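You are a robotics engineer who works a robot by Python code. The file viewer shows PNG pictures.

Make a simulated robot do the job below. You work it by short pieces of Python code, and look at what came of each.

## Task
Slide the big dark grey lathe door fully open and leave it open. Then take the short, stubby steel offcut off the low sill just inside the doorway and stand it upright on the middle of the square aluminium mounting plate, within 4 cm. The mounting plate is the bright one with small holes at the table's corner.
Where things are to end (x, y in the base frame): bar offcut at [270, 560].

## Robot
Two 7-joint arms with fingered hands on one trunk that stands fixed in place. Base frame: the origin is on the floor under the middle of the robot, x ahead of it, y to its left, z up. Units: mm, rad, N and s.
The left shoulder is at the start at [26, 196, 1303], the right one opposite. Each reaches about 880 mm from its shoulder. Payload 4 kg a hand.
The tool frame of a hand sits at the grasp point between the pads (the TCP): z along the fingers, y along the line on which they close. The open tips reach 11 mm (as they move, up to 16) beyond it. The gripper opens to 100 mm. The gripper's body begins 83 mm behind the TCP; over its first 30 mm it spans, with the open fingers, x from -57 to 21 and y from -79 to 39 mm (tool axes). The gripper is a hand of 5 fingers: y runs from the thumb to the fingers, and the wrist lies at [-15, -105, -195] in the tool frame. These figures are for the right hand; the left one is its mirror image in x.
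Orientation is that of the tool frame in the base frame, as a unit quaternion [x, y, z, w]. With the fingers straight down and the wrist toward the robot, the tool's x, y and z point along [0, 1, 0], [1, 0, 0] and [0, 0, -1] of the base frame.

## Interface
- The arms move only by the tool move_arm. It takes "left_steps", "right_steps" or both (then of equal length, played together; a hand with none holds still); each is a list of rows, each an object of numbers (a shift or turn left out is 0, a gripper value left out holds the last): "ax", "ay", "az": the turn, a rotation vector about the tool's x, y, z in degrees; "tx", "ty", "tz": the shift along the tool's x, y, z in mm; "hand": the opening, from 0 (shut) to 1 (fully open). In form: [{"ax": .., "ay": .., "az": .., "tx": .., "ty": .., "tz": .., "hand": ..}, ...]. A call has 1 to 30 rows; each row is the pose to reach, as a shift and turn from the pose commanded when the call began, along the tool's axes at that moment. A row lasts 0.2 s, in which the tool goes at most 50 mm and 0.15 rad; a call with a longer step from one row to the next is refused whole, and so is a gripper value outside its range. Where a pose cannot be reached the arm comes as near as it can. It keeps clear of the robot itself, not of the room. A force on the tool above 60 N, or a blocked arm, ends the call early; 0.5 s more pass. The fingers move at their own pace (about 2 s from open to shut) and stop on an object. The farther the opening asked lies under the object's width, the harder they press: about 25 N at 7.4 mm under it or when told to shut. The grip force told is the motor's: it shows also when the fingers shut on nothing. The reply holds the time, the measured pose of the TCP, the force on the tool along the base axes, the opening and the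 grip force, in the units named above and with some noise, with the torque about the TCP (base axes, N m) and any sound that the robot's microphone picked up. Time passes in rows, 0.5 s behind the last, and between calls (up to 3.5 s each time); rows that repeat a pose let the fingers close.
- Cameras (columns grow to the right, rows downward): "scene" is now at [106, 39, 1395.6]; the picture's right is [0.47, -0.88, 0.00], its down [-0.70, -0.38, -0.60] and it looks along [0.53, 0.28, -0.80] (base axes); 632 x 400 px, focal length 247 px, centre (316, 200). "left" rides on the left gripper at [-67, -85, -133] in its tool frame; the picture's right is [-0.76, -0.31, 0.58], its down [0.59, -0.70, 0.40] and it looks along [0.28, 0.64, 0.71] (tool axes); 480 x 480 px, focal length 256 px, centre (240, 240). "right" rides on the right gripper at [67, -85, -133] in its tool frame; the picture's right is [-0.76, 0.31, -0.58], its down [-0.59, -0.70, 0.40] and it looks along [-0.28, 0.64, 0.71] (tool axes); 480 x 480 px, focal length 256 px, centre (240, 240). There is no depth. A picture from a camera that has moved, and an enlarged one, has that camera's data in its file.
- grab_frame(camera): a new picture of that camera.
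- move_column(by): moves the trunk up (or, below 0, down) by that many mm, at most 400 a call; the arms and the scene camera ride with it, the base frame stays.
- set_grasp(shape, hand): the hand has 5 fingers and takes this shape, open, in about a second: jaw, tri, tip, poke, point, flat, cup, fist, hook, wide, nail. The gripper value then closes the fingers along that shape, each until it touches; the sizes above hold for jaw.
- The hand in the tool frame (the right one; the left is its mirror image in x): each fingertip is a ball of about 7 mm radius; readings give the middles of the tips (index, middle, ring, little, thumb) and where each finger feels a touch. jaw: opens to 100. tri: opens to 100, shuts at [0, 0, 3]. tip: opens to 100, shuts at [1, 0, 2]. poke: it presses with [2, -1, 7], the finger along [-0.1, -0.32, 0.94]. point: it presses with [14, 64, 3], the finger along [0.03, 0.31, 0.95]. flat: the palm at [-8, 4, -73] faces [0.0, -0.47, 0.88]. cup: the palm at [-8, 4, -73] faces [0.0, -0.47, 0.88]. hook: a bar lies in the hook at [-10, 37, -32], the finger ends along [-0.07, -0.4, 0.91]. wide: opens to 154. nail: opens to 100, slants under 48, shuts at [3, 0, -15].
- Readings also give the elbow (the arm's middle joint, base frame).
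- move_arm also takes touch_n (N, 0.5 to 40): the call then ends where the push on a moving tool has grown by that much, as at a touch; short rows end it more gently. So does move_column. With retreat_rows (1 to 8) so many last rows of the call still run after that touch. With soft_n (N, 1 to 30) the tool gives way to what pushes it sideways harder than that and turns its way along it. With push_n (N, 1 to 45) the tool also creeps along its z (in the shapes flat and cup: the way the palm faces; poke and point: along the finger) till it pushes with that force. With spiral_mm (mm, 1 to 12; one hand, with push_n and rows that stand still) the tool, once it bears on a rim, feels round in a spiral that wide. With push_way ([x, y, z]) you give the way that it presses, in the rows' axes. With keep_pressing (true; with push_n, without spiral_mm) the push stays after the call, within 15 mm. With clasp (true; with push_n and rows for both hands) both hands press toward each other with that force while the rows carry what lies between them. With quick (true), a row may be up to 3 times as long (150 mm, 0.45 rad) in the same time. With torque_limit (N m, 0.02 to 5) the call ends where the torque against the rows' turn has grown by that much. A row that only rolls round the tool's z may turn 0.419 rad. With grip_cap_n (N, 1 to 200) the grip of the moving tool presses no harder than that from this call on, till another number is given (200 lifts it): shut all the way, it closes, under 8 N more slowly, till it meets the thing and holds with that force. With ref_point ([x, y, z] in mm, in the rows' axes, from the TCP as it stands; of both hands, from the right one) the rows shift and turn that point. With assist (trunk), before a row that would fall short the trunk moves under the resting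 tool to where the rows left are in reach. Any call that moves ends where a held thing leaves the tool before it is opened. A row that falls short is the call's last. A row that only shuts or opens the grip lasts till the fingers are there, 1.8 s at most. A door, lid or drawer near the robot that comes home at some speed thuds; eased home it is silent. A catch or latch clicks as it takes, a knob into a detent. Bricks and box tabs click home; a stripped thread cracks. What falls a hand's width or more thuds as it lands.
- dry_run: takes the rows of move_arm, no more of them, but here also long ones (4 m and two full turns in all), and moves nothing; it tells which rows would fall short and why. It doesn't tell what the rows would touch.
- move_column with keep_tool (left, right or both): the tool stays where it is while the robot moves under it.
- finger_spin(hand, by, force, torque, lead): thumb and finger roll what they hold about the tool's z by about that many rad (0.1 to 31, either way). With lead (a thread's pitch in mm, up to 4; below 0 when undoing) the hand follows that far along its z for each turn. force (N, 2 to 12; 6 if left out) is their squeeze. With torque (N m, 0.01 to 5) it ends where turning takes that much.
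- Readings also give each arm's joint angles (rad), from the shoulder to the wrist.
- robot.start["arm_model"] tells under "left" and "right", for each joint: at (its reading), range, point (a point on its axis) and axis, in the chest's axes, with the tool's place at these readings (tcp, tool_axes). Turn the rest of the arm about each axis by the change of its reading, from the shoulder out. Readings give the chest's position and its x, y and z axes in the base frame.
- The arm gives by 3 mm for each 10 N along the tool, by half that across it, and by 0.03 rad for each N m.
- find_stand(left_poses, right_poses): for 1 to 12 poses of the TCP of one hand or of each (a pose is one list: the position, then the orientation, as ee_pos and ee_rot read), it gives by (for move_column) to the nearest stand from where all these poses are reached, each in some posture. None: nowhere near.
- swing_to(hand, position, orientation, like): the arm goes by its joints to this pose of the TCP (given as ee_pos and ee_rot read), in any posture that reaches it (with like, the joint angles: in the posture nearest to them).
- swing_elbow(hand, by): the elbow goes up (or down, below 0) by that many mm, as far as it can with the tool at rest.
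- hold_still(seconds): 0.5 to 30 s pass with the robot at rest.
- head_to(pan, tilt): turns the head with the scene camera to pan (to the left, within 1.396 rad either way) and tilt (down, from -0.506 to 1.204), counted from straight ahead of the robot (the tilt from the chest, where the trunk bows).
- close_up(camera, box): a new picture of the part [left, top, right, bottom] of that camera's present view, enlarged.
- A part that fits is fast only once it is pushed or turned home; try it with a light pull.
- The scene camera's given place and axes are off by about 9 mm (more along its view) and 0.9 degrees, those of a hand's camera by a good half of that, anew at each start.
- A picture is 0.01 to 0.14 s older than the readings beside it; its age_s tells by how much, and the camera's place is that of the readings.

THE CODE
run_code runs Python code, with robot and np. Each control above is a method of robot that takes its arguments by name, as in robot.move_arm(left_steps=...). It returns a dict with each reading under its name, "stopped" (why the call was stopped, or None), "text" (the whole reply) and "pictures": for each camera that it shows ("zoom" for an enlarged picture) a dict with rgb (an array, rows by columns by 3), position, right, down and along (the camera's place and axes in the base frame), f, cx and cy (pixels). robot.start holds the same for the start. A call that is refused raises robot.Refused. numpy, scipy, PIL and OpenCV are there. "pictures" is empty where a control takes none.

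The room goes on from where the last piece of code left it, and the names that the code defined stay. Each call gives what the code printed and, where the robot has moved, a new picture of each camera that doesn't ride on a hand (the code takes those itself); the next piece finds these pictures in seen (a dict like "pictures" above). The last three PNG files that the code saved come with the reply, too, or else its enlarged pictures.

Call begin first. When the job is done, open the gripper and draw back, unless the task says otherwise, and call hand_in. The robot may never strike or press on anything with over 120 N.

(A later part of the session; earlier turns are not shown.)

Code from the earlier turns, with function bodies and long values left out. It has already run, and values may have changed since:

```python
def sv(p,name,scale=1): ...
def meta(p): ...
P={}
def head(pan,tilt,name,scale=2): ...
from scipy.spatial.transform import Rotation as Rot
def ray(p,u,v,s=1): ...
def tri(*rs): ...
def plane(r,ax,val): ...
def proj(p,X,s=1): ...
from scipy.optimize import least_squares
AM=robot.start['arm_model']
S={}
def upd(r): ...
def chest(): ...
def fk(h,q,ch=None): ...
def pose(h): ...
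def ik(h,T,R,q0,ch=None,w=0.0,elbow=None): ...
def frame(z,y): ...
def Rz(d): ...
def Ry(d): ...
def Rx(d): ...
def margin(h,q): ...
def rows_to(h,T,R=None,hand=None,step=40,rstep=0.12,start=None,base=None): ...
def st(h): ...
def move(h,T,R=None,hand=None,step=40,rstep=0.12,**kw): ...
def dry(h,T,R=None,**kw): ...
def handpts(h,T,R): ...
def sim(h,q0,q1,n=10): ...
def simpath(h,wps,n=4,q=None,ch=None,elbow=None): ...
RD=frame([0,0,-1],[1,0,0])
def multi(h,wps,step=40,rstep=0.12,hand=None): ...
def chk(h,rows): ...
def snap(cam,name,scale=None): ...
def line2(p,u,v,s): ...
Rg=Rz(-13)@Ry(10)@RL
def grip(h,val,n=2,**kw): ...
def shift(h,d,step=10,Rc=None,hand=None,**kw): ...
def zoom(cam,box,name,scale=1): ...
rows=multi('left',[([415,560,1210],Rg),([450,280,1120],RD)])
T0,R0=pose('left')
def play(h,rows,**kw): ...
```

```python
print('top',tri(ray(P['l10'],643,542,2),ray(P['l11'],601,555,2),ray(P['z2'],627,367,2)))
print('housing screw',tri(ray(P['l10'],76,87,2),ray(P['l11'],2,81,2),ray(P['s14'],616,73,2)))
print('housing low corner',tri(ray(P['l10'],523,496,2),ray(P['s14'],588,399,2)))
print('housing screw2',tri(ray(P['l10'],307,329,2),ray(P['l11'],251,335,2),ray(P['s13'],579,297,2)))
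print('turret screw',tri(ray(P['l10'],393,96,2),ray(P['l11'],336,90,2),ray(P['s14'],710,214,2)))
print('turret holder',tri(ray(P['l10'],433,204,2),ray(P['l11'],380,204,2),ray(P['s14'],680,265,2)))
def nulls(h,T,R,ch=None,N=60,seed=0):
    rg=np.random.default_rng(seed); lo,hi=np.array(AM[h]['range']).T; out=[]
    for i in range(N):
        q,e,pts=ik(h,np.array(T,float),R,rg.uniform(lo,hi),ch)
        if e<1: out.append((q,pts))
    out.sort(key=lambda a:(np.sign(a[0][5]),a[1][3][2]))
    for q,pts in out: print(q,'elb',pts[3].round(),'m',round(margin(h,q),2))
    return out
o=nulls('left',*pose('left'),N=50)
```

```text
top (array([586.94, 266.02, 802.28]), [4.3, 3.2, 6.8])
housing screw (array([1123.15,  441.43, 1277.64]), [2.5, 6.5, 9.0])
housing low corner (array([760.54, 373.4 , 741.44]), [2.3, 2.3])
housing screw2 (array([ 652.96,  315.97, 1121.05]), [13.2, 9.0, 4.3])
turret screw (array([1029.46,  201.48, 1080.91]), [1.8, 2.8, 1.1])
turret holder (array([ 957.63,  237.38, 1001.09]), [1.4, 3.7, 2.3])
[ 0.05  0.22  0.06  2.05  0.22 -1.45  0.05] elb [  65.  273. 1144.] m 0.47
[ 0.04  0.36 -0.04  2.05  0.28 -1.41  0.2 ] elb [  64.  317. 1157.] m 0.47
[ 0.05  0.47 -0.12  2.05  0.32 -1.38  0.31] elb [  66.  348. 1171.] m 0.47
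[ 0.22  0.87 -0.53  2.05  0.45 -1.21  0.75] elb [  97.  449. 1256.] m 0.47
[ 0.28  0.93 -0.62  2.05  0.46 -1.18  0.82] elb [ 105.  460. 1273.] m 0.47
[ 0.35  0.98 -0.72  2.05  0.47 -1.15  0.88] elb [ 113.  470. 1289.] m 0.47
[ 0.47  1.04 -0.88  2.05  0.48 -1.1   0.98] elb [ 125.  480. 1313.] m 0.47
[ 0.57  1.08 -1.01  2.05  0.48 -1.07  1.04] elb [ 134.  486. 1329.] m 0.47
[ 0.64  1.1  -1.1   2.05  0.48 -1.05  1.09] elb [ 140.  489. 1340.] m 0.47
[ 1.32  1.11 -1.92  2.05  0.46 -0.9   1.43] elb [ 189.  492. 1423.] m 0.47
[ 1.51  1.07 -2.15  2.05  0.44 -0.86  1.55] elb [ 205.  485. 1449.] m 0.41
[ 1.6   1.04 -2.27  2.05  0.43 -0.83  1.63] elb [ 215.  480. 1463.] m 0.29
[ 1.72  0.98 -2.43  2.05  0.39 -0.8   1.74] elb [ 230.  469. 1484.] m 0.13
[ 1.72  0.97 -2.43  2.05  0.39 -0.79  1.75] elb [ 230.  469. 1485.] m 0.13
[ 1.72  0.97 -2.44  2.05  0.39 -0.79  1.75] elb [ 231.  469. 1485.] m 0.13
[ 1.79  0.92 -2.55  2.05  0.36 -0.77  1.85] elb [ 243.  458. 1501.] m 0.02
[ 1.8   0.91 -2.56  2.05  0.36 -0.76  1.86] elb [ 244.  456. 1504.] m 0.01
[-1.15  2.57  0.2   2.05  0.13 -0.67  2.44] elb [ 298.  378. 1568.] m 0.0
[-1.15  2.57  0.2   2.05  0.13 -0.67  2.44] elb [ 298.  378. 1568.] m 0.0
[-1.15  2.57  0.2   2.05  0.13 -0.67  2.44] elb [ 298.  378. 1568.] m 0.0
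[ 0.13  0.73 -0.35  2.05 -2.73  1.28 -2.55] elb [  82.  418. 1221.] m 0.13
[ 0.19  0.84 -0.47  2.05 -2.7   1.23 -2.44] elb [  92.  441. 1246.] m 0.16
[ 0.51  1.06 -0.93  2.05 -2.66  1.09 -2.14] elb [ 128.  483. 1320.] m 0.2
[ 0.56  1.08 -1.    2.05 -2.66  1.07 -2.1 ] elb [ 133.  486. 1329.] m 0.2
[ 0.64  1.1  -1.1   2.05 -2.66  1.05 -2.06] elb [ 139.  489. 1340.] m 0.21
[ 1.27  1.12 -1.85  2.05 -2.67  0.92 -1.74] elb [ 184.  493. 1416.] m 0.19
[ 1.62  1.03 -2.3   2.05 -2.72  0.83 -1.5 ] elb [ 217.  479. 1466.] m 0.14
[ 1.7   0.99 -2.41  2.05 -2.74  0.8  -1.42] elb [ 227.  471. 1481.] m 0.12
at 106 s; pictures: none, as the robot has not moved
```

```python
qc=np.array(S['left_joint angles'])
for T in ([430,280,1130],[400,330,1130]):
    q1,e,pts=ik('left',np.array(T,float),RD,[0.28,0.93,-0.62,2.05,0.46,-1.18,0.82]); print(T,q1,e,pts[3])
    sim('left',qc,q1)
```

```text
[430, 280, 1130] [ 0.2   1.11 -0.48  2.2   0.58 -1.18  0.85] 0.0004583112396585085 [  78.7  496.7 1319.2]
0 tcp [ 458.  248. 1081.] elb [ 297.  380. 1566.] wr [ 353.  263. 1276.] hand maxx 525.0 minz 1069.0
1 tcp [ 474.  322. 1119.] elb [ 256.  422. 1586.] wr [ 353.  308. 1305.] hand maxx 543.0 minz 1100.0
2 tcp [ 472.  385. 1150.] elb [ 211.  458. 1594.] wr [ 344.  346. 1327.] hand maxx 544.0 minz 1125.0
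3 tcp [ 459.  433. 1169.] elb [ 165.  488. 1588.] wr [ 330.  375. 1340.] hand maxx 531.0 minz 1141.0
4 tcp [ 440.  464. 1174.] elb [ 122.  512. 1569.] wr [ 315.  394. 1344.] hand maxx 512.0 minz 1146.0
5 tcp [ 421.  476. 1169.] elb [  86.  529. 1538.] wr [ 302.  403. 1342.] hand maxx 493.0 minz 1142.0
6 tcp [ 407.  469. 1156.] elb [  59.  538. 1499.] wr [ 295.  400. 1334.] hand maxx 479.0 minz 1131.0
7 tcp [ 402.  444. 1140.] elb [  45.  539. 1453.] wr [ 294.  387. 1326.] hand maxx 474.0 minz 1120.0
8 tcp [ 406.  402. 1128.] elb [  43.  532. 1406.] wr [ 300.  365. 1319.] hand maxx 477.0 minz 1112.0
9 tcp [ 416.  346. 1123.] elb [  55.  518. 1360.] wr [ 311.  333. 1318.] hand maxx 486.0 minz 1111.0
10 tcp [ 430.  280. 1130.] elb [  79.  497. 1319.] wr [ 325.  295. 1325.] hand maxx 497.0 minz 1119.0
[400, 330, 1130] [-0.17  1.24 -0.17  2.22  0.65 -1.03  0.81] 0.001058416174791926 [  30.24  518.96 1357.18]
0 tcp [ 458.  248. 1081.] elb [ 297.  380. 1566.] wr [ 353.  263. 1276.] hand maxx 525.0 minz 1069.0
1 tcp [ 468.  303. 1109.] elb [ 263.  417. 1580.] wr [ 352.  298. 1298.] hand maxx 536.0 minz 1093.0
2 tcp [ 467.  351. 1132.] elb [ 226.  451. 1585.] wr [ 345.  328. 1316.] hand maxx 537.0 minz 1112.0
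3 tcp [ 457.  390. 1148.] elb [ 187.  479. 1580.] wr [ 335.  352. 1329.] hand maxx 528.0 minz 1125.0
4 tcp [ 443.  417. 1156.] elb [ 148.  503. 1567.] wr [ 323.  370. 1337.] hand maxx 515.0 minz 1133.0
5 tcp [ 428.  433. 1158.] elb [ 112.  521. 1546.] wr [ 311.  382. 1340.] hand maxx 499.0 minz 1135.0
6 tcp [ 413.  435. 1153.] elb [  81.  533. 1517.] wr [ 301.  387. 1338.] hand maxx 484.0 minz 1133.0
7 tcp [ 402.  426. 1145.] elb [  56.  539. 1482.] wr [ 294.  386. 1335.] hand maxx 473.0 minz 1127.0
8 tcp [ 396.  404. 1137.] elb [  39.  538. 1442.] wr [ 290.  378. 1330.] hand maxx 467.0 minz 1122.0
9 tcp [ 396.  372. 1131.] elb [  30.  532. 1400.] wr [ 291.  364. 1326.] hand maxx 465.0 minz 1119.0
10 tcp [ 400.  330. 1130.] elb [  30.  519. 1357.] wr [ 295.  345. 1325.] hand maxx 467.0 minz 1119.0
at 106 s; pictures: none, as the robot has not moved
```

```python
def quat(R): return [float(x) for x in Rot.from_matrix(R).as_quat()]
r=upd(robot.swing_to(hand='left',position=[400,330,1130],orientation=quat(RD),like=[float(x) for x in q1])); print(r['text'])
for Rn,R in(('RD',RD),('tilt20',Ry(-20)@RD)):
    print(Rn,robot.find_stand(left_poses=[[590,266,780]+quat(R),[590,266,860]+quat(R)])['text'])
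print(robot.find_stand(left_poses=[[270,560,1000]+quat(RD),[270,560,1080]+quat(RD)])['text'])
```

```text
clock: 109.2
left_ee_pos: [400.5, 329.6, 1129.1]
left_ee_rot: [0.707, 0.707, -0.001, -0.002]
left_ft_force: [0.3, 0.5, 0.4]
left_ft_torque: [-0.02, 0.02, -0.02]
left_gripper_width: 73.8
left_finger_force: 0.0
left_shape: jaw
left_fingertips: [[-6.0, 46.7, 2.7], [10.7, 46.5, 3.7], [28.3, 47.3, 0.9], [43.5, 46.9, -16.5], [0.4, -47.7, 3.0]]
left_joint angles: [-0.168, 1.236, -0.166, 2.224, 0.654, -1.028, 0.805]
left_elbow: [31.2, 517.4, 1355.4]
right_ee_pos: [244.6, -365.0, 1598.5]
right_ee_rot: [0.707, 0.707, 0.0, -0.001]
right_ft_force: [-0.4, -0.3, 0.3]
right_ft_torque: [-0.02, 0.02, -0.01]
right_gripper_width: 100.1
right_finger_force: 0.2
right_shape: jaw
right_fingertips: [[6.3, 54.9, -0.1], [-10.8, 56.9, 3.5], [-28.4, 57.0, -0.2], [-43.8, 53.4, -21.4], [0.0, -58.1, 2.5]]
right_joint angles: [2.875, 1.487, -1.667, 2.091, -1.218, 2.019, -2.457]
right_elbow: [36.1, -535.2, 1536.6]
trunk travel left (down, up): [-674.0, 72.0]
chest position: [0.8, 0.5, 1477.1]
chest axes: [[1.0, 0.0, -0.0016], [0.0, 1.0, 0.0], [0.0016, 0.0, 1.0]]
head pan, tilt: [0.349, 0.852]
RD by: -300.0
tilt20 by: -200.0
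by: 0.0
at 109 s; pictures: scene
```

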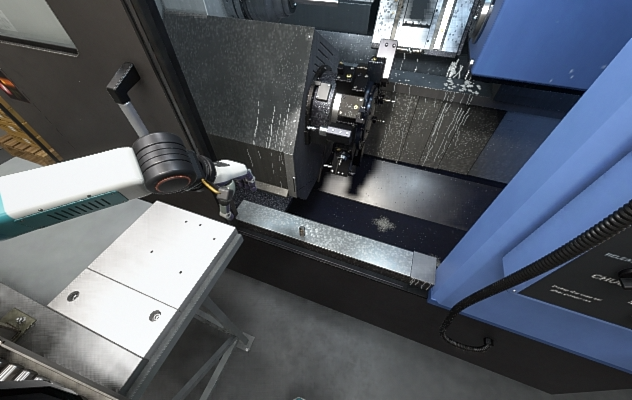

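```python
move('left',[480,250,1130],RD,step=30)
for by in(-100,-90):
    r=upd(robot.move_column(by=by)); st('left'); st('right'); print(S['chest position'],S['chest axes'])
snap('left','l12',2); snap('scene','s15')
dry('left',[590,266,780],RD)
```

```text
left pos [480.0, 250.7, 1129.8] F [0.7, 0.1, -0.3] Tq [-0.01, 0.0, 0.04] w 73.8 0.1 elb [118.7, 446.6, 1262.0] q [0.323, 0.855, -0.473, 2.065, 0.532, -1.328, 0.696] stop None
["left joints allow a turn about the tool's z of: [3.665, -0.873]"]
left pos [478.7, 251.3, 1031.4] F [-0.5, 0.4, 0.0] Tq [0.02, -0.02, 0.01] w 73.8 0.0 elb [115.0, 427.8, 1141.1] q [0.265, 0.78, -0.37, 2.075, 0.496, -1.368, 0.614] stop None
right pos [245.3, -364.0, 1496.8] F [-0.7, 0.3, -0.4] Tq [-0.01, -0.02, 0.01] w 100.1 0.1 elb [36.0, -535.9, 1436.1] q [2.964, 1.487, -1.754, 2.094, -1.216, 2.011, -2.459] stop None
[2.5, -0.6, 1377.7] [[1.0, 0.0001, -0.0075], [-0.0001, 1.0, 0.0001], [0.0075, -0.0001, 1.0]]
left pos [479.7, 249.8, 942.2] F [1.1, -0.3, 0.3] Tq [0.02, 0.02, 0.02] w 73.8 0.1 elb [113.0, 414.9, 1038.4] q [0.239, 0.728, -0.305, 2.093, 0.471, -1.4, 0.564] stop None
right pos [250.4, -363.0, 1405.5] F [-1.2, -0.2, -0.6] Tq [0.0, -0.01, -0.05] w 100.1 0.2 elb [45.8, -534.8, 1342.9] q [2.951, 1.489, -1.731, 2.096, -1.211, 2.012, -2.452] stop None
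[7.5, -1.0, 1289.5] [[0.9997, 0.0001, -0.0247], [-0.0001, 1.0, 0.0001], [0.0247, -0.0001, 0.9997]]
every row is in reach
left fingertips at the last pose, as now bent (base frame): [[636.0, 260.0, 776.0], [636.0, 277.0, 774.0], [636.0, 294.0, 777.0], [636.0, 309.0, 795.0], [541.0, 266.0, 776.0]]
at 114 s; pictures: scene, l12.png, s15.png
```

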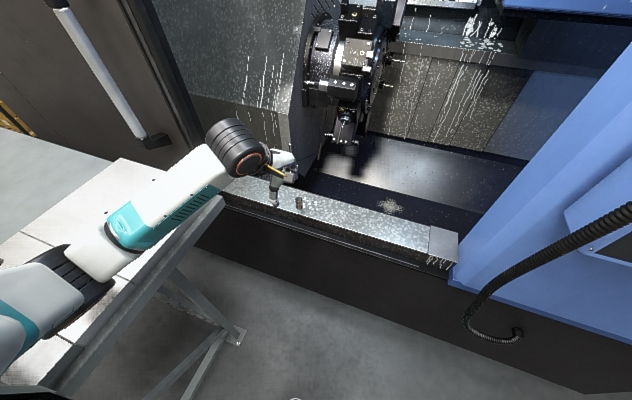

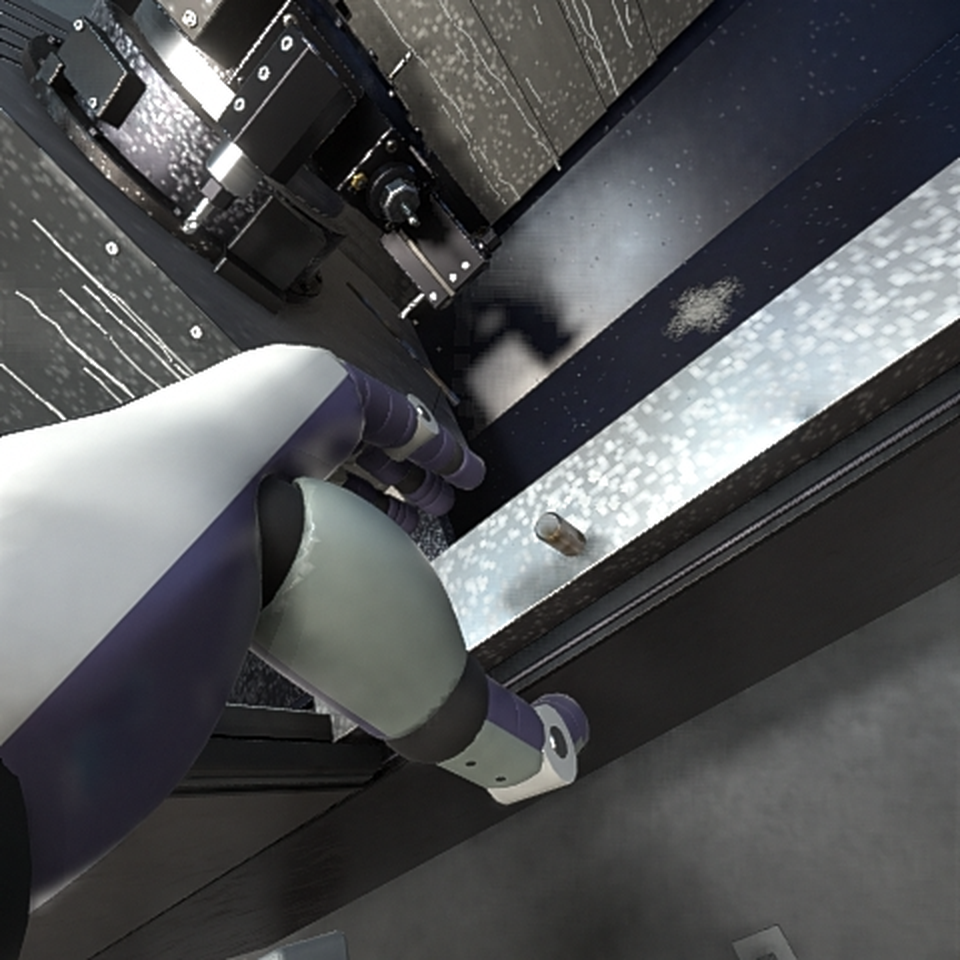

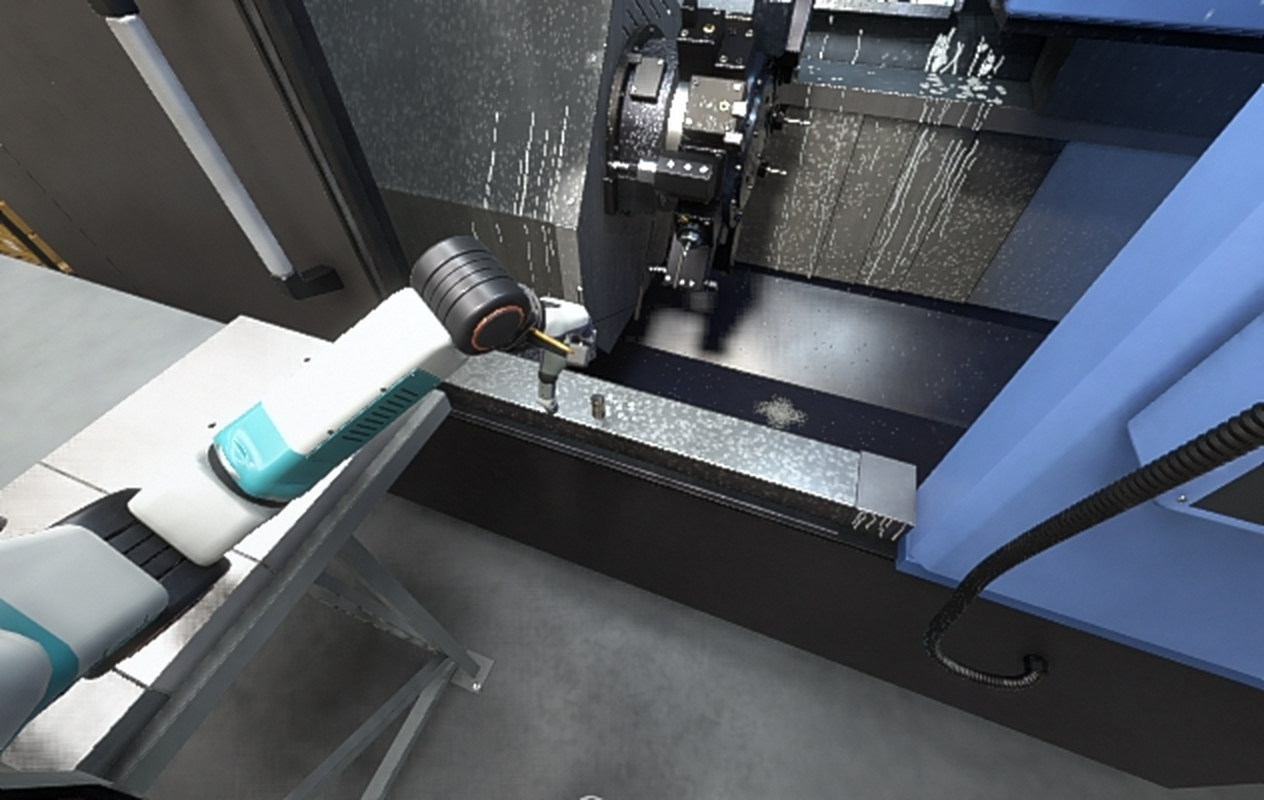

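```python
r=upd(robot.swing_elbow(hand='left',by=170)); st('left')
print('top',tri(ray(P['l10'],643,542,2),ray(P['l11'],601,555,2),ray(P['l12'],548,524,2),ray(P['z2'],627,367,2),ray(P['s15'],597,399,2)))
print('top hand only',tri(ray(P['l10'],643,542,2),ray(P['l11'],601,555,2),ray(P['l12'],548,524,2)))
move('left',[520,255,925],RD,step=20)
move('left',[560,260,900],RD,step=20)
snap('left','l13',2); snap('scene','s16')
```

```text
left pos [479.6, 249.9, 941.1] F [-0.7, -0.2, -0.4] Tq [-0.03, 0.01, -0.02] w 73.8 0.0 elb [166.8, 500.7, 1202.9] q [1.012, 1.161, -1.374, 2.091, 0.602, -1.056, 1.154] stop None
top (array([601.41, 270.78, 772.3 ]), [3.4, 3.0, 7.2, 9.1, 3.0])
top hand only (array([615.46, 277.98, 738.79]), [0.6, 1.3, 0.8])
left pos [519.3, 256.0, 925.3] F [0.1, 0.4, 0.5] Tq [0.01, -0.02, 0.0] w 73.8 0.1 elb [189.8, 483.8, 1190.9] q [1.023, 1.075, -1.361, 1.918, 0.656, -1.0, 1.065] stop None
["left joints allow a turn about the tool's z of: [3.491, -2.269]"]
left pos [559.8, 260.1, 899.0] F [0.2, 0.3, 0.0] Tq [0.03, 0.03, -0.01] w 73.8 0.0 elb [213.7, 464.1, 1179.2] q [1.044, 0.979, -1.398, 1.726, 0.668, -0.915, 1.011] stop None
["left joints allow a turn about the tool's z of: [2.443, -2.967]"]
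at 118 s; pictures: scene, l13.png, s16.png
```

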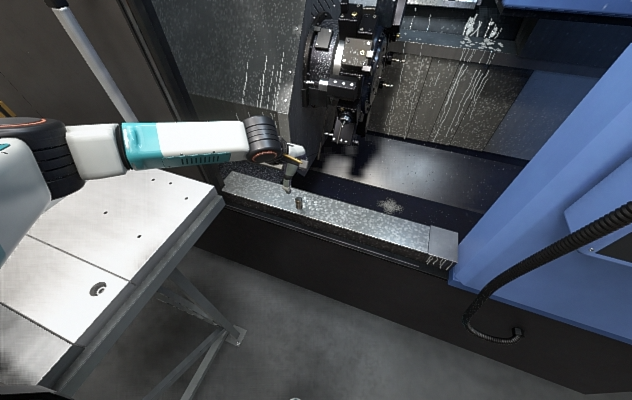

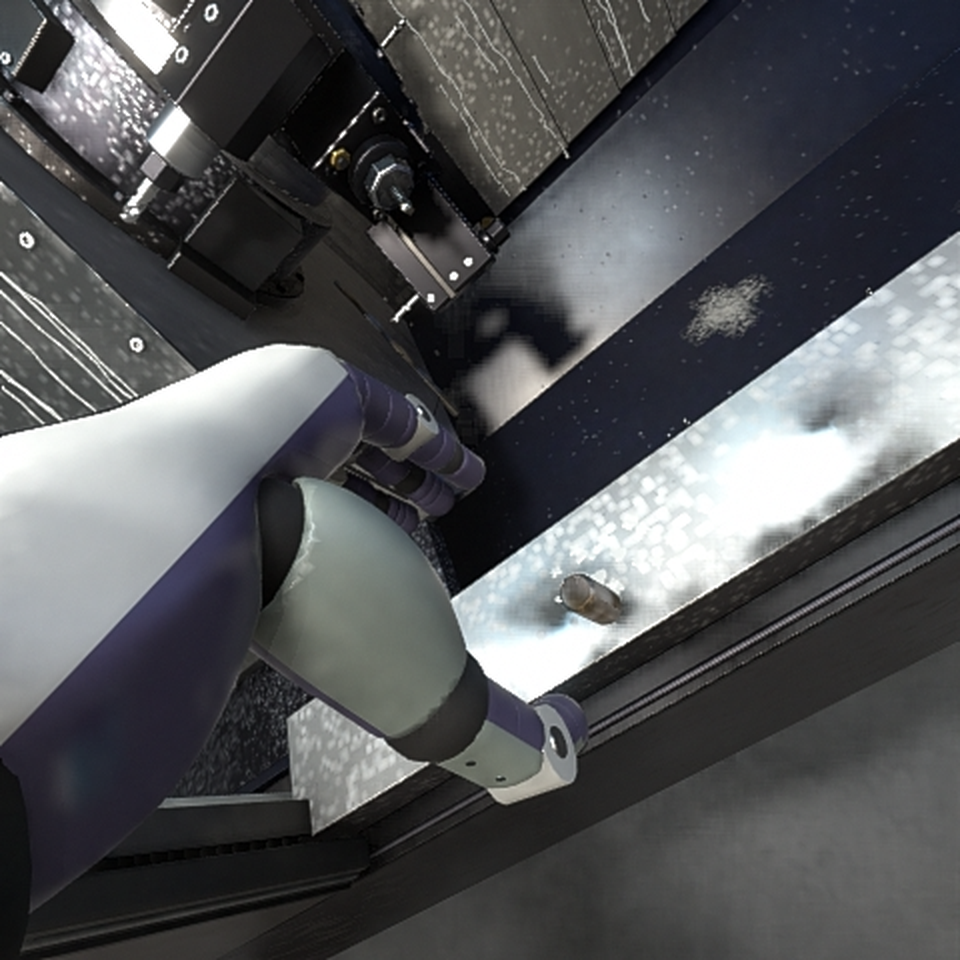

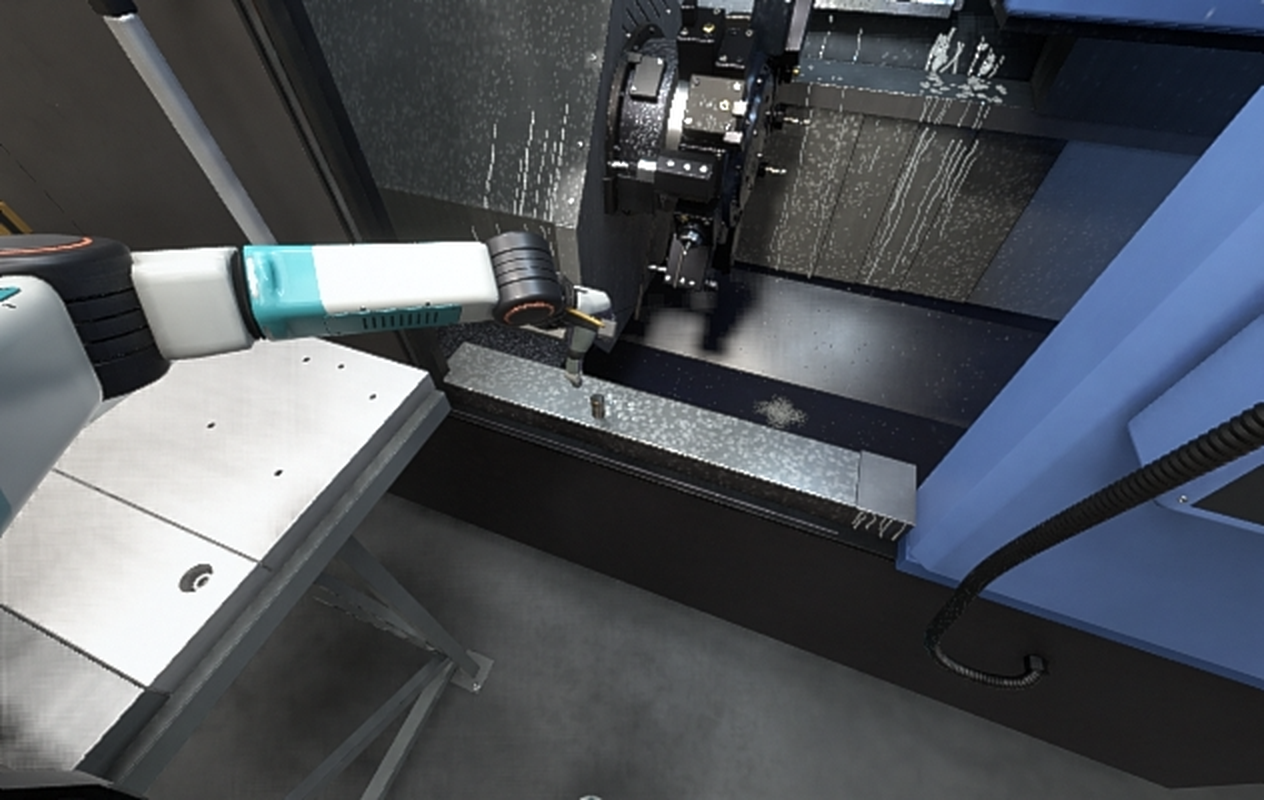

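```python
def zat(cam,X,name,half=45):
    p=robot.grab_frame(camera=cam)['pictures'][cam]; u,v=proj(p,X); 
    u=int(np.clip(u,half,p['rgb'].shape[1]-half)); v=int(np.clip(v,half,p['rgb'].shape[0]-half))
    return zoom(cam,[u-half,v-half,u+half,v+half],name,1.5)
print('top hand only',tri(ray(P['l10'],643,542,2),ray(P['l11'],601,555,2),ray(P['l12'],548,524,2),ray(P['l13'],576,591,2)))
X=[612,276,730]
zat('left',X,'za')
move('left',[600,300,850],RD,step=15)
zat('left',X,'zb')
move('left',[530,270,840],RD,step=15)
zat('left',X,'zc')
```

```text
top hand only (array([614.86, 277.88, 740.07]), [0.6, 1.2, 1.1, 0.5])
left pos [601.6, 298.4, 849.6] F [0.5, 0.2, -0.5] Tq [-0.01, 0.03, 0.02] w 73.8 0.1 elb [231.0, 443.7, 1162.5] q [1.018, 0.894, -1.41, 1.421, 0.752, -0.723, 0.846] stop None
["left joints allow a turn about the tool's z of: [0.349, -2.094]"]
left pos [529.3, 271.4, 841.9] F [-0.2, 0.0, -0.8] Tq [-0.01, -0.02, -0.01] w 73.8 0.3 elb [193.3, 466.5, 1156.1] q [0.904, 1.0, -1.401, 1.719, 0.52, -0.82, 1.101] stop None
["left joints allow a turn about the tool's z of: [0.524, -2.793]"]
at 121 s; pictures: scene, za.png, zb.png, zc.png
```

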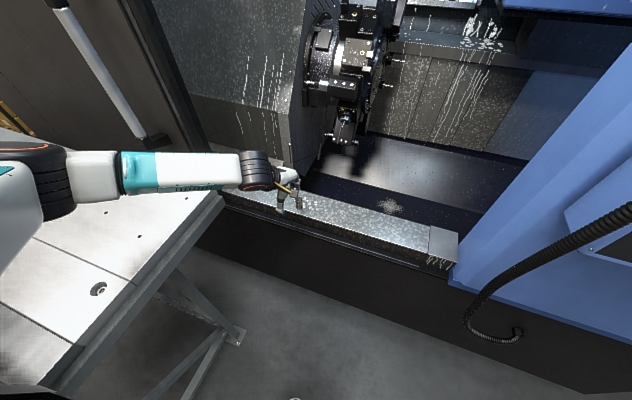

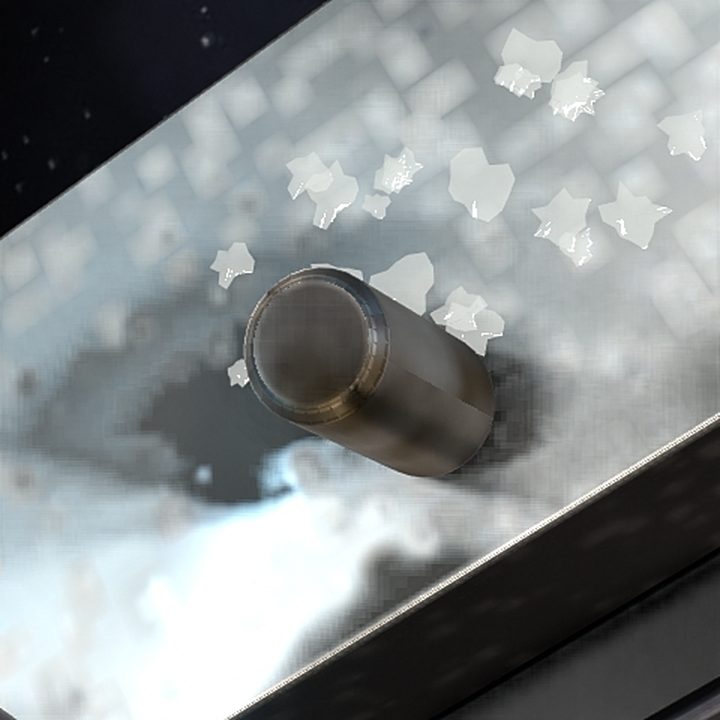

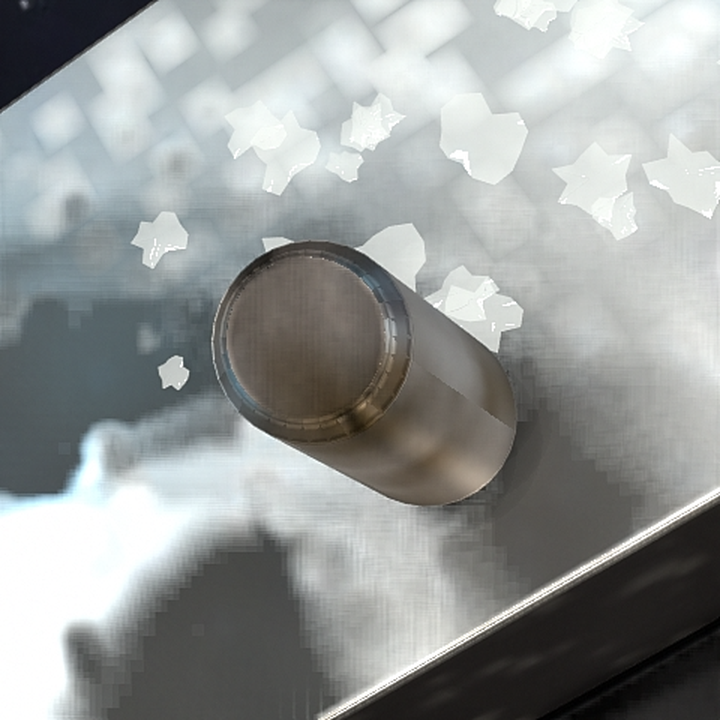

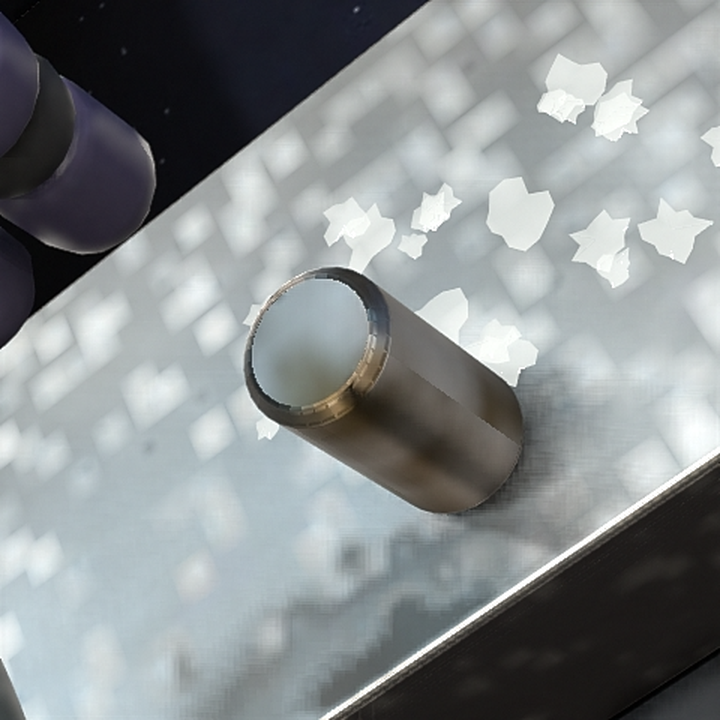

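```python
top=tri(ray(P['za'],311,342,1.5),ray(P['zb'],306,336,1.5),ray(P['zc'],311,342,1.5)); print(top)
sill=tri(ray(P['za'],481,184,1.5),ray(P['zb'],483,137,1.5),ray(P['zc'],519,213,1.5)); print(sill)
a=plane(ray(P['zb'],212,342,1.5),2,top[0][2]-2); b=plane(ray(P['zb'],411,342,1.5),2,top[0][2]-2); print('dia',np.linalg.norm(a-b))
r=upd(robot.set_grasp(shape='tri',hand='left')); print(S['left_fingertips'],S['left_gripper_width'])
move('left',[570,265,850],Rz(-40)@RD,step=15,rstep=0.1)
zat('left',X,'zd')
move('left',[580,265,860],Rz(30)@RD,step=15,rstep=0.1)
zat('left',X,'ze')
```

```text
(array([616.  , 279.01, 737.27]), [0.5, 0.4, 0.2])
(array([645.07, 250.76, 692.23]), [0.6, 0.5, 0.3])
dia 25.19762984413947
[[-9.0, 54.9, 0.5], [9.5, 55.4, 3.6], [24.2, -15.0, -35.3], [34.8, -12.8, -39.7], [0.5, -58.3, 3.1]] 98.5
left pos [570.9, 262.2, 848.7] F [0.6, 0.5, 0.0] Tq [0.03, -0.01, 0.0] w 98.6 0.0 elb [234.9, 451.7, 1185.1] q [1.14, 0.92, -1.604, 1.36, 1.627, -0.51, -0.4] stop None
["left joints allow a turn about the tool's z of: [1.222, 0.0]"]
left pos [578.9, 267.6, 859.2] F [0.5, 0.4, 1.0] Tq [0.02, -0.02, 0.03] w 98.6 0.0 elb [248.3, 420.7, 1149.7] q [1.023, 0.806, -1.421, 1.574, 0.497, -1.208, 1.532] stop None
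["left joints allow a turn about the tool's z of: [0.873, -1.92]"]
at 127 s; pictures: scene, zd.png, ze.png
```

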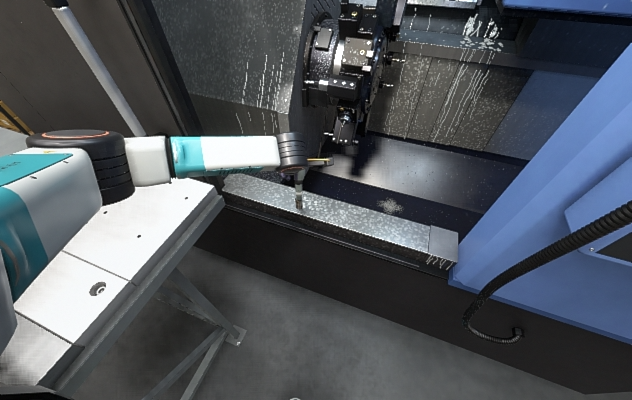

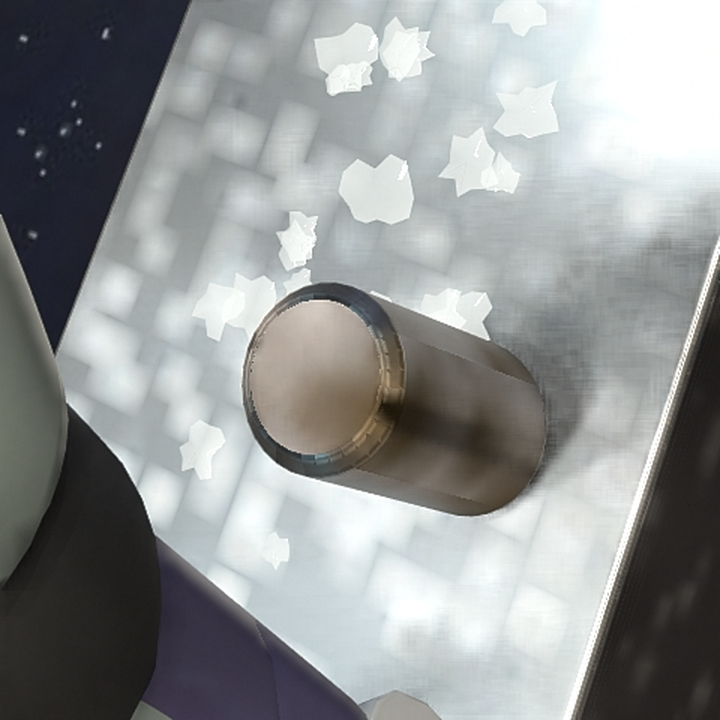

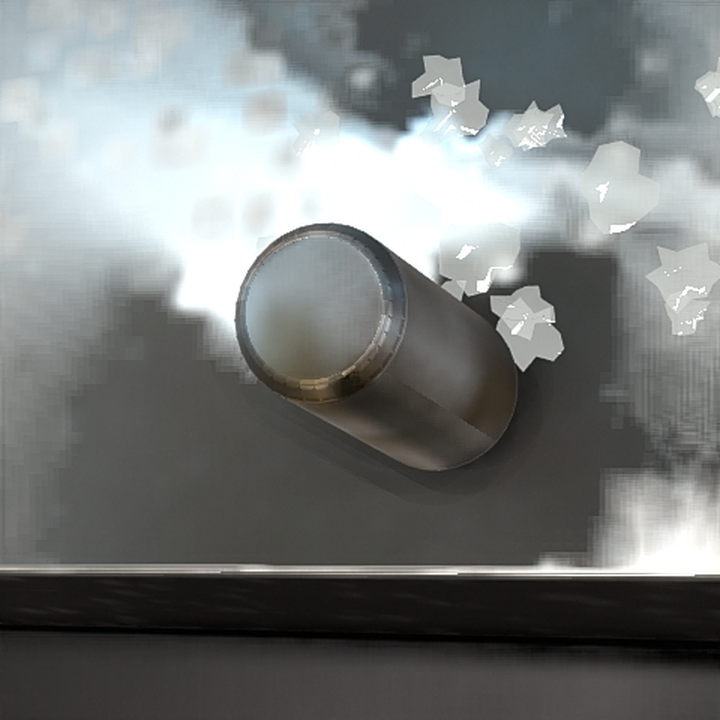

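```python
obs=[('za',311,342,1.5,0),('zb',306,336,1.5,0),('zc',311,342,1.5,0),('zd',316,377,1.5,0),('ze',316,308,1.5,0),('l10',643,542,2,0),('l11',601,555,2,0),('l12',548,524,2,0),
('za',481,184,1.5,1),('zb',483,137,1.5,1),('zc',519,213,1.5,1),('zd',377,190,1.5,1),('ze',620,187,1.5,1),
('l10',433,204,2,2),('l11',380,204,2,2),('l12',264,73,2,2),('l13',211,11,2,2),
('l1',718,279,2,3),('l2',562,151,2,3),('l3',557,76,2,3)]
def corr(p,c):
    M=np.array([p['right'],p['down'],p['along']],float).T
    M2=M@Rot.from_rotvec(c[3:6]).as_matrix(); q=dict(p)
    q['position']=np.array(p['position'])+M@c[:3]; q['right'],q['down'],q['along']=M2.T; return q
def res(x):
    e=[]
    for n,u,v,s,k in obs:
        o,d=ray(corr(P[n],x[:6]),u,v,s); Xk=x[6+3*k:9+3*k]; dist=np.linalg.norm(Xk-o)
        e+=list(np.cross(Xk-o,d)/(0.5+dist*0.002)*(0.3 if k==3 else 1))
    return np.array(e+list(x[:3]/3.5)+list(x[3:6]/0.006))
x0=np.array([0]*6+[616,279,737,645,250,692,957,237,1001,546,40,1331.])
s=least_squares(res,x0,x_scale=[1,1,1,.002,.002,.002]+[1]*12); CC=s.x[:6]
print(s.x[:3],np.degrees(s.x[3:6]),s.x[6:].reshape(-1,3),s.cost, np.sqrt(np.diag(np.linalg.inv(s.jac.T@s.jac)))[6:9])
T,R=pose('left')
pp=snap('left','l14',2)
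for t in S['left_fingertips']: print(proj(pp,T+R@np.array(t),2),proj(corr(pp,CC),T+R@np.array(t),2))
```

```text
[-2.56  1.93  0.91] [-0.02 -0.08  0.03] [[ 616.17  282.64  737.81]
 [ 645.78  254.74  691.94]
 [ 916.64  238.81 1017.64]
 [ 544.33   39.87 1326.91]] 4.470773919335223 [1.45 1.18 4.87]
[453.89 457.39] [460.98 452.27]
[426.17 483.35] [432.88 478.58]
[340.04 645.23] [349.62 638.94]
[294.03 658.19] [303.46 651.91]
[549.88 772.78] [561.02 767.24]
at 127 s; pictures: l14.png
```

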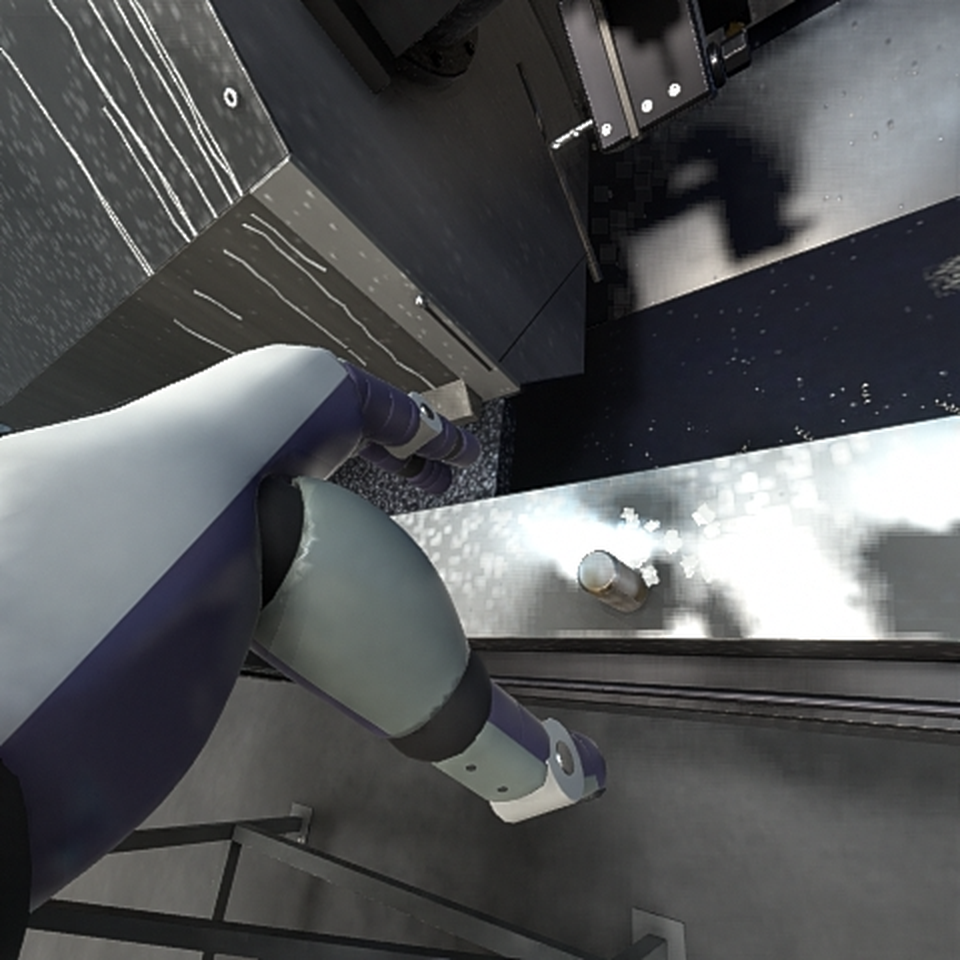

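```python
print('table corner',tri(ray(P['s13'],483,470,2),ray(P['s16'],444,392,2),ray(corr(P['l10'],CC),573,797,2),ray(corr(P['l11'],CC),506,840,2)))
print('plate corner',tri(ray(P['s13'],471,456,2),ray(P['s16'],430,372,2),ray(corr(P['l10'],CC),506,810,2),ray(corr(P['l11'],CC),427,856,2),ray(corr(P['left0'],CC),606,493,1.5)))
def tclear(pts):
    best=[]
    for a,b in((pts[1],pts[3]),(pts[3],pts[5])):
        L=a+(b-a)*np.linspace(0,1,30)[:,None]
        d=np.stack([np.maximum(L[:,0]-435,0),np.maximum(388-L[:,1],0),np.maximum(L[:,2]-970,0)],1)
        best.append(round(float(np.linalg.norm(d,axis=1).min())))
    return best
q=np.array(S['left_joint angles']); print(tclear(fk('left',q)[2]))
for yaw in(30,45):
    qq=q.copy()
    for z in(820,770,722):
        qq,e,pts=ik('left',np.array([616,283,z]),Rz(yaw)@RD,qq); print(yaw,z,qq,round(e,1),pts[3].round(),pts[5].round(),tclear(pts))
RP=Rz(35)@RD
print(robot.dry_run(left_steps=multi('left',[([616,283,800],RP),([616,283,715],RP)],step=15))['text'])
```

```text
table corner (array([407.77, 364.24, 955.88]), [11.0, 5.6, 3.9, 11.9])
plate corner (array([420.33, 402.54, 959.63]), [5.8, 5.3, 4.1, 5.7, 5.6])
[179, 146]
30 820 [ 1.01  0.7  -1.43  1.29  0.51 -1.05  1.46] 0.0 [ 263.  394. 1134.] [ 517.  243. 1015.] [164, 125]
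30 770 [ 0.95  0.62 -1.45  1.14  0.46 -0.94  1.48] 0.0 [ 266.  372. 1111.] [517. 243. 965.] [142, 105]
30 722 [ 0.9   0.52 -1.46  0.94  0.43 -0.81  1.49] 0.0 [ 268.  342. 1089.] [517. 243. 917.] [128, 99]
45 820 [ 1.    0.62 -1.38  1.23  0.48 -1.23  1.64] 0.0 [ 274.  372. 1124.] [ 531.  219. 1015.] [155, 135]
45 770 [ 0.95  0.54 -1.4   1.07  0.44 -1.11  1.66] 0.0 [ 275.  349. 1103.] [531. 219. 965.] [139, 120]
45 722 [ 0.9   0.44 -1.42  0.85  0.42 -0.98  1.67] 0.0 [ 278.  316. 1083.] [531. 219. 917.] [134, 119]
every row is in reach
left fingertips at the last pose, as now bent (base frame): [[667.0, 307.0, 717.0], [658.0, 323.0, 713.0], [589.0, 293.0, 757.0], [584.0, 301.0, 764.0], [569.0, 250.0, 713.0]]
at 127 s; pictures: scene
```

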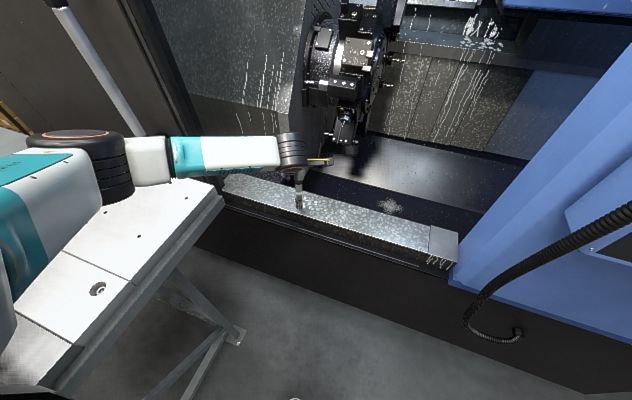

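```python
move('left',[616,283,810],RP,hand=0.65,step=15)
print(tclear(fk('left',S['left_joint angles'])[2]))
move('left',[616,283,765],RP,hand=0.65,step=8,touch_n=4)
print(tclear(fk('left',S['left_joint angles'])[2]), S['left_fingertips'])
pp=snap('left','l15',2); print(proj(corr(pp,CC),[616.2,282.6,737.8],2))
zoom('scene',[240,150,360,226],'z3',2)
```

```text
left pos [616.2, 282.3, 810.2] F [-0.2, -0.8, 0.2] Tq [-0.02, 0.0, 0.04] w 64.2 0.0 elb [269.2, 382.2, 1125.4] q [0.988, 0.665, -1.405, 1.262, 0.483, -1.096, 1.524] stop None
["left joints allow a turn about the tool's z of: [0.873, -1.222]"]
[155, 124]
left pos [616.1, 282.9, 765.9] F [0.1, 0.0, 0.5] Tq [0.03, -0.02, 0.03] w 64.7 0.1 elb [266.3, 364.6, 1108.2] q [0.941, 0.595, -1.435, 1.115, 0.436, -0.988, 1.56] stop None
["left joints allow a turn about the tool's z of: [0.873, -0.873]"]
[139, 109] [[-9.0, 38.8, 4.0], [8.8, 40.2, 3.9], [23.5, -16.2, -41.2], [32.5, -16.1, -47.7], [0.2, -39.1, 2.7]]
[533.4 592.6]
at 131 s; pictures: scene, l15.png, z3.png
```

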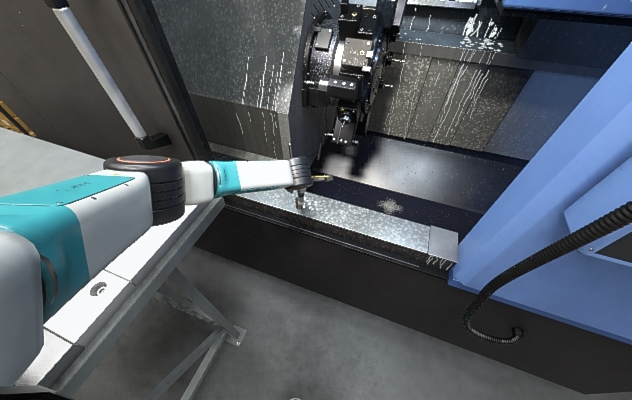

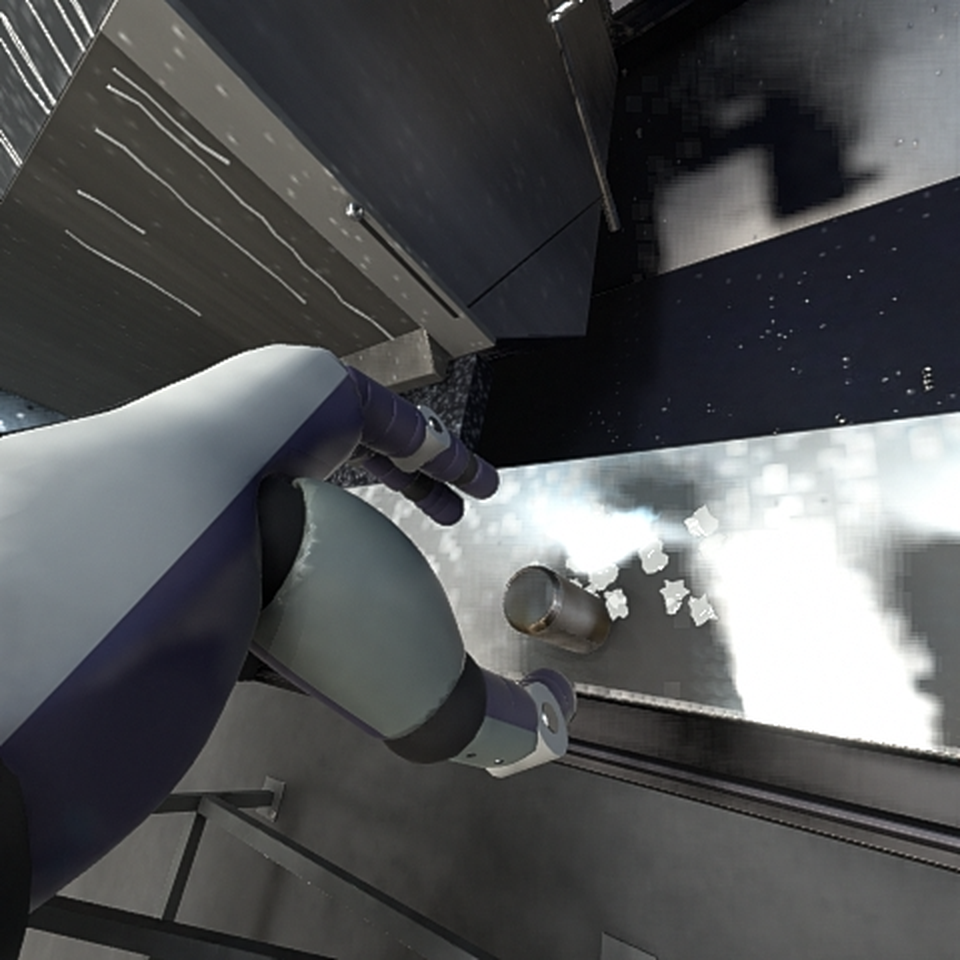

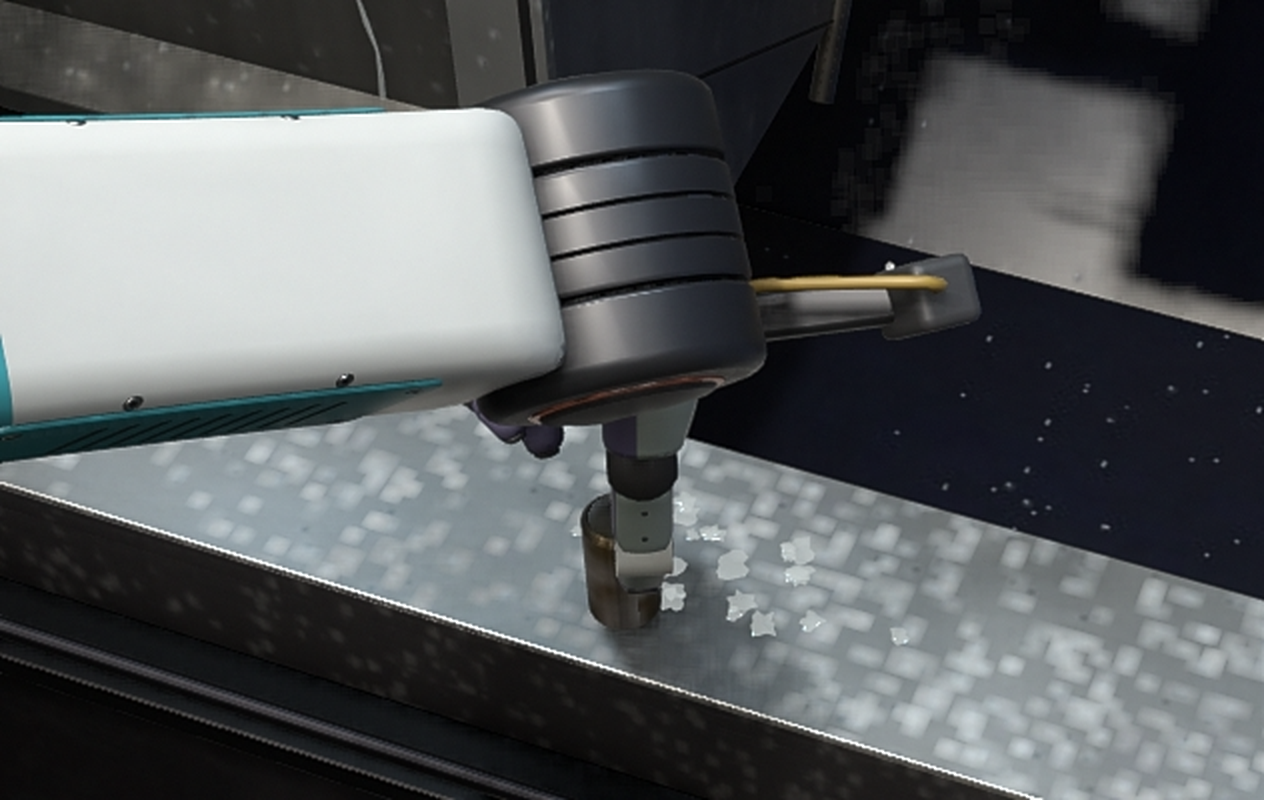

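```python
T,R=pose('left')
th=T+R@np.array(S['left_fingertips'][4])
print('thumb',th,proj(P['z3'],th,2),proj(P['z3'],th+[0,0,-7],2),'cyl top',proj(P['z3'],[616.2,282.6,737.8],2),'bottom',proj(P['z3'],[616.2,282.6,692],2))
for z in(732,738,744): print(z,plane(ray(corr(P['l15'],CC),527,599,2),2,z))
obs2=obs+[('l15',527,599,2,0),('l15',654,558,2,1)]
obs=obs2
s=least_squares(res,s.x,x_scale=[1,1,1,.002,.002,.002]+[1]*12); CC=s.x[:6]
print(s.x[:3],np.degrees(s.x[3:6]),s.x[6:].reshape(-1,3),s.cost)
```

```text
thumb [583.96 260.66 762.99] [617.66 593.56] [618.84 607.81] cyl top [597.91 554.03] bottom [605.79 641.19]
732 [614.88 288.59 732.  ]
738 [613.67 284.76 738.  ]
744 [612.46 280.93 744.  ]
[-2.06  1.07  1.11] [-0.12 -0.13  0.13] [[ 614.35  281.75  741.21]
 [ 644.12  254.27  694.69]
 [ 916.69  238.28 1017.05]
 [ 544.91   39.84 1327.22]] 7.799091779760772
at 131 s; pictures: none, as the robot has not moved
```

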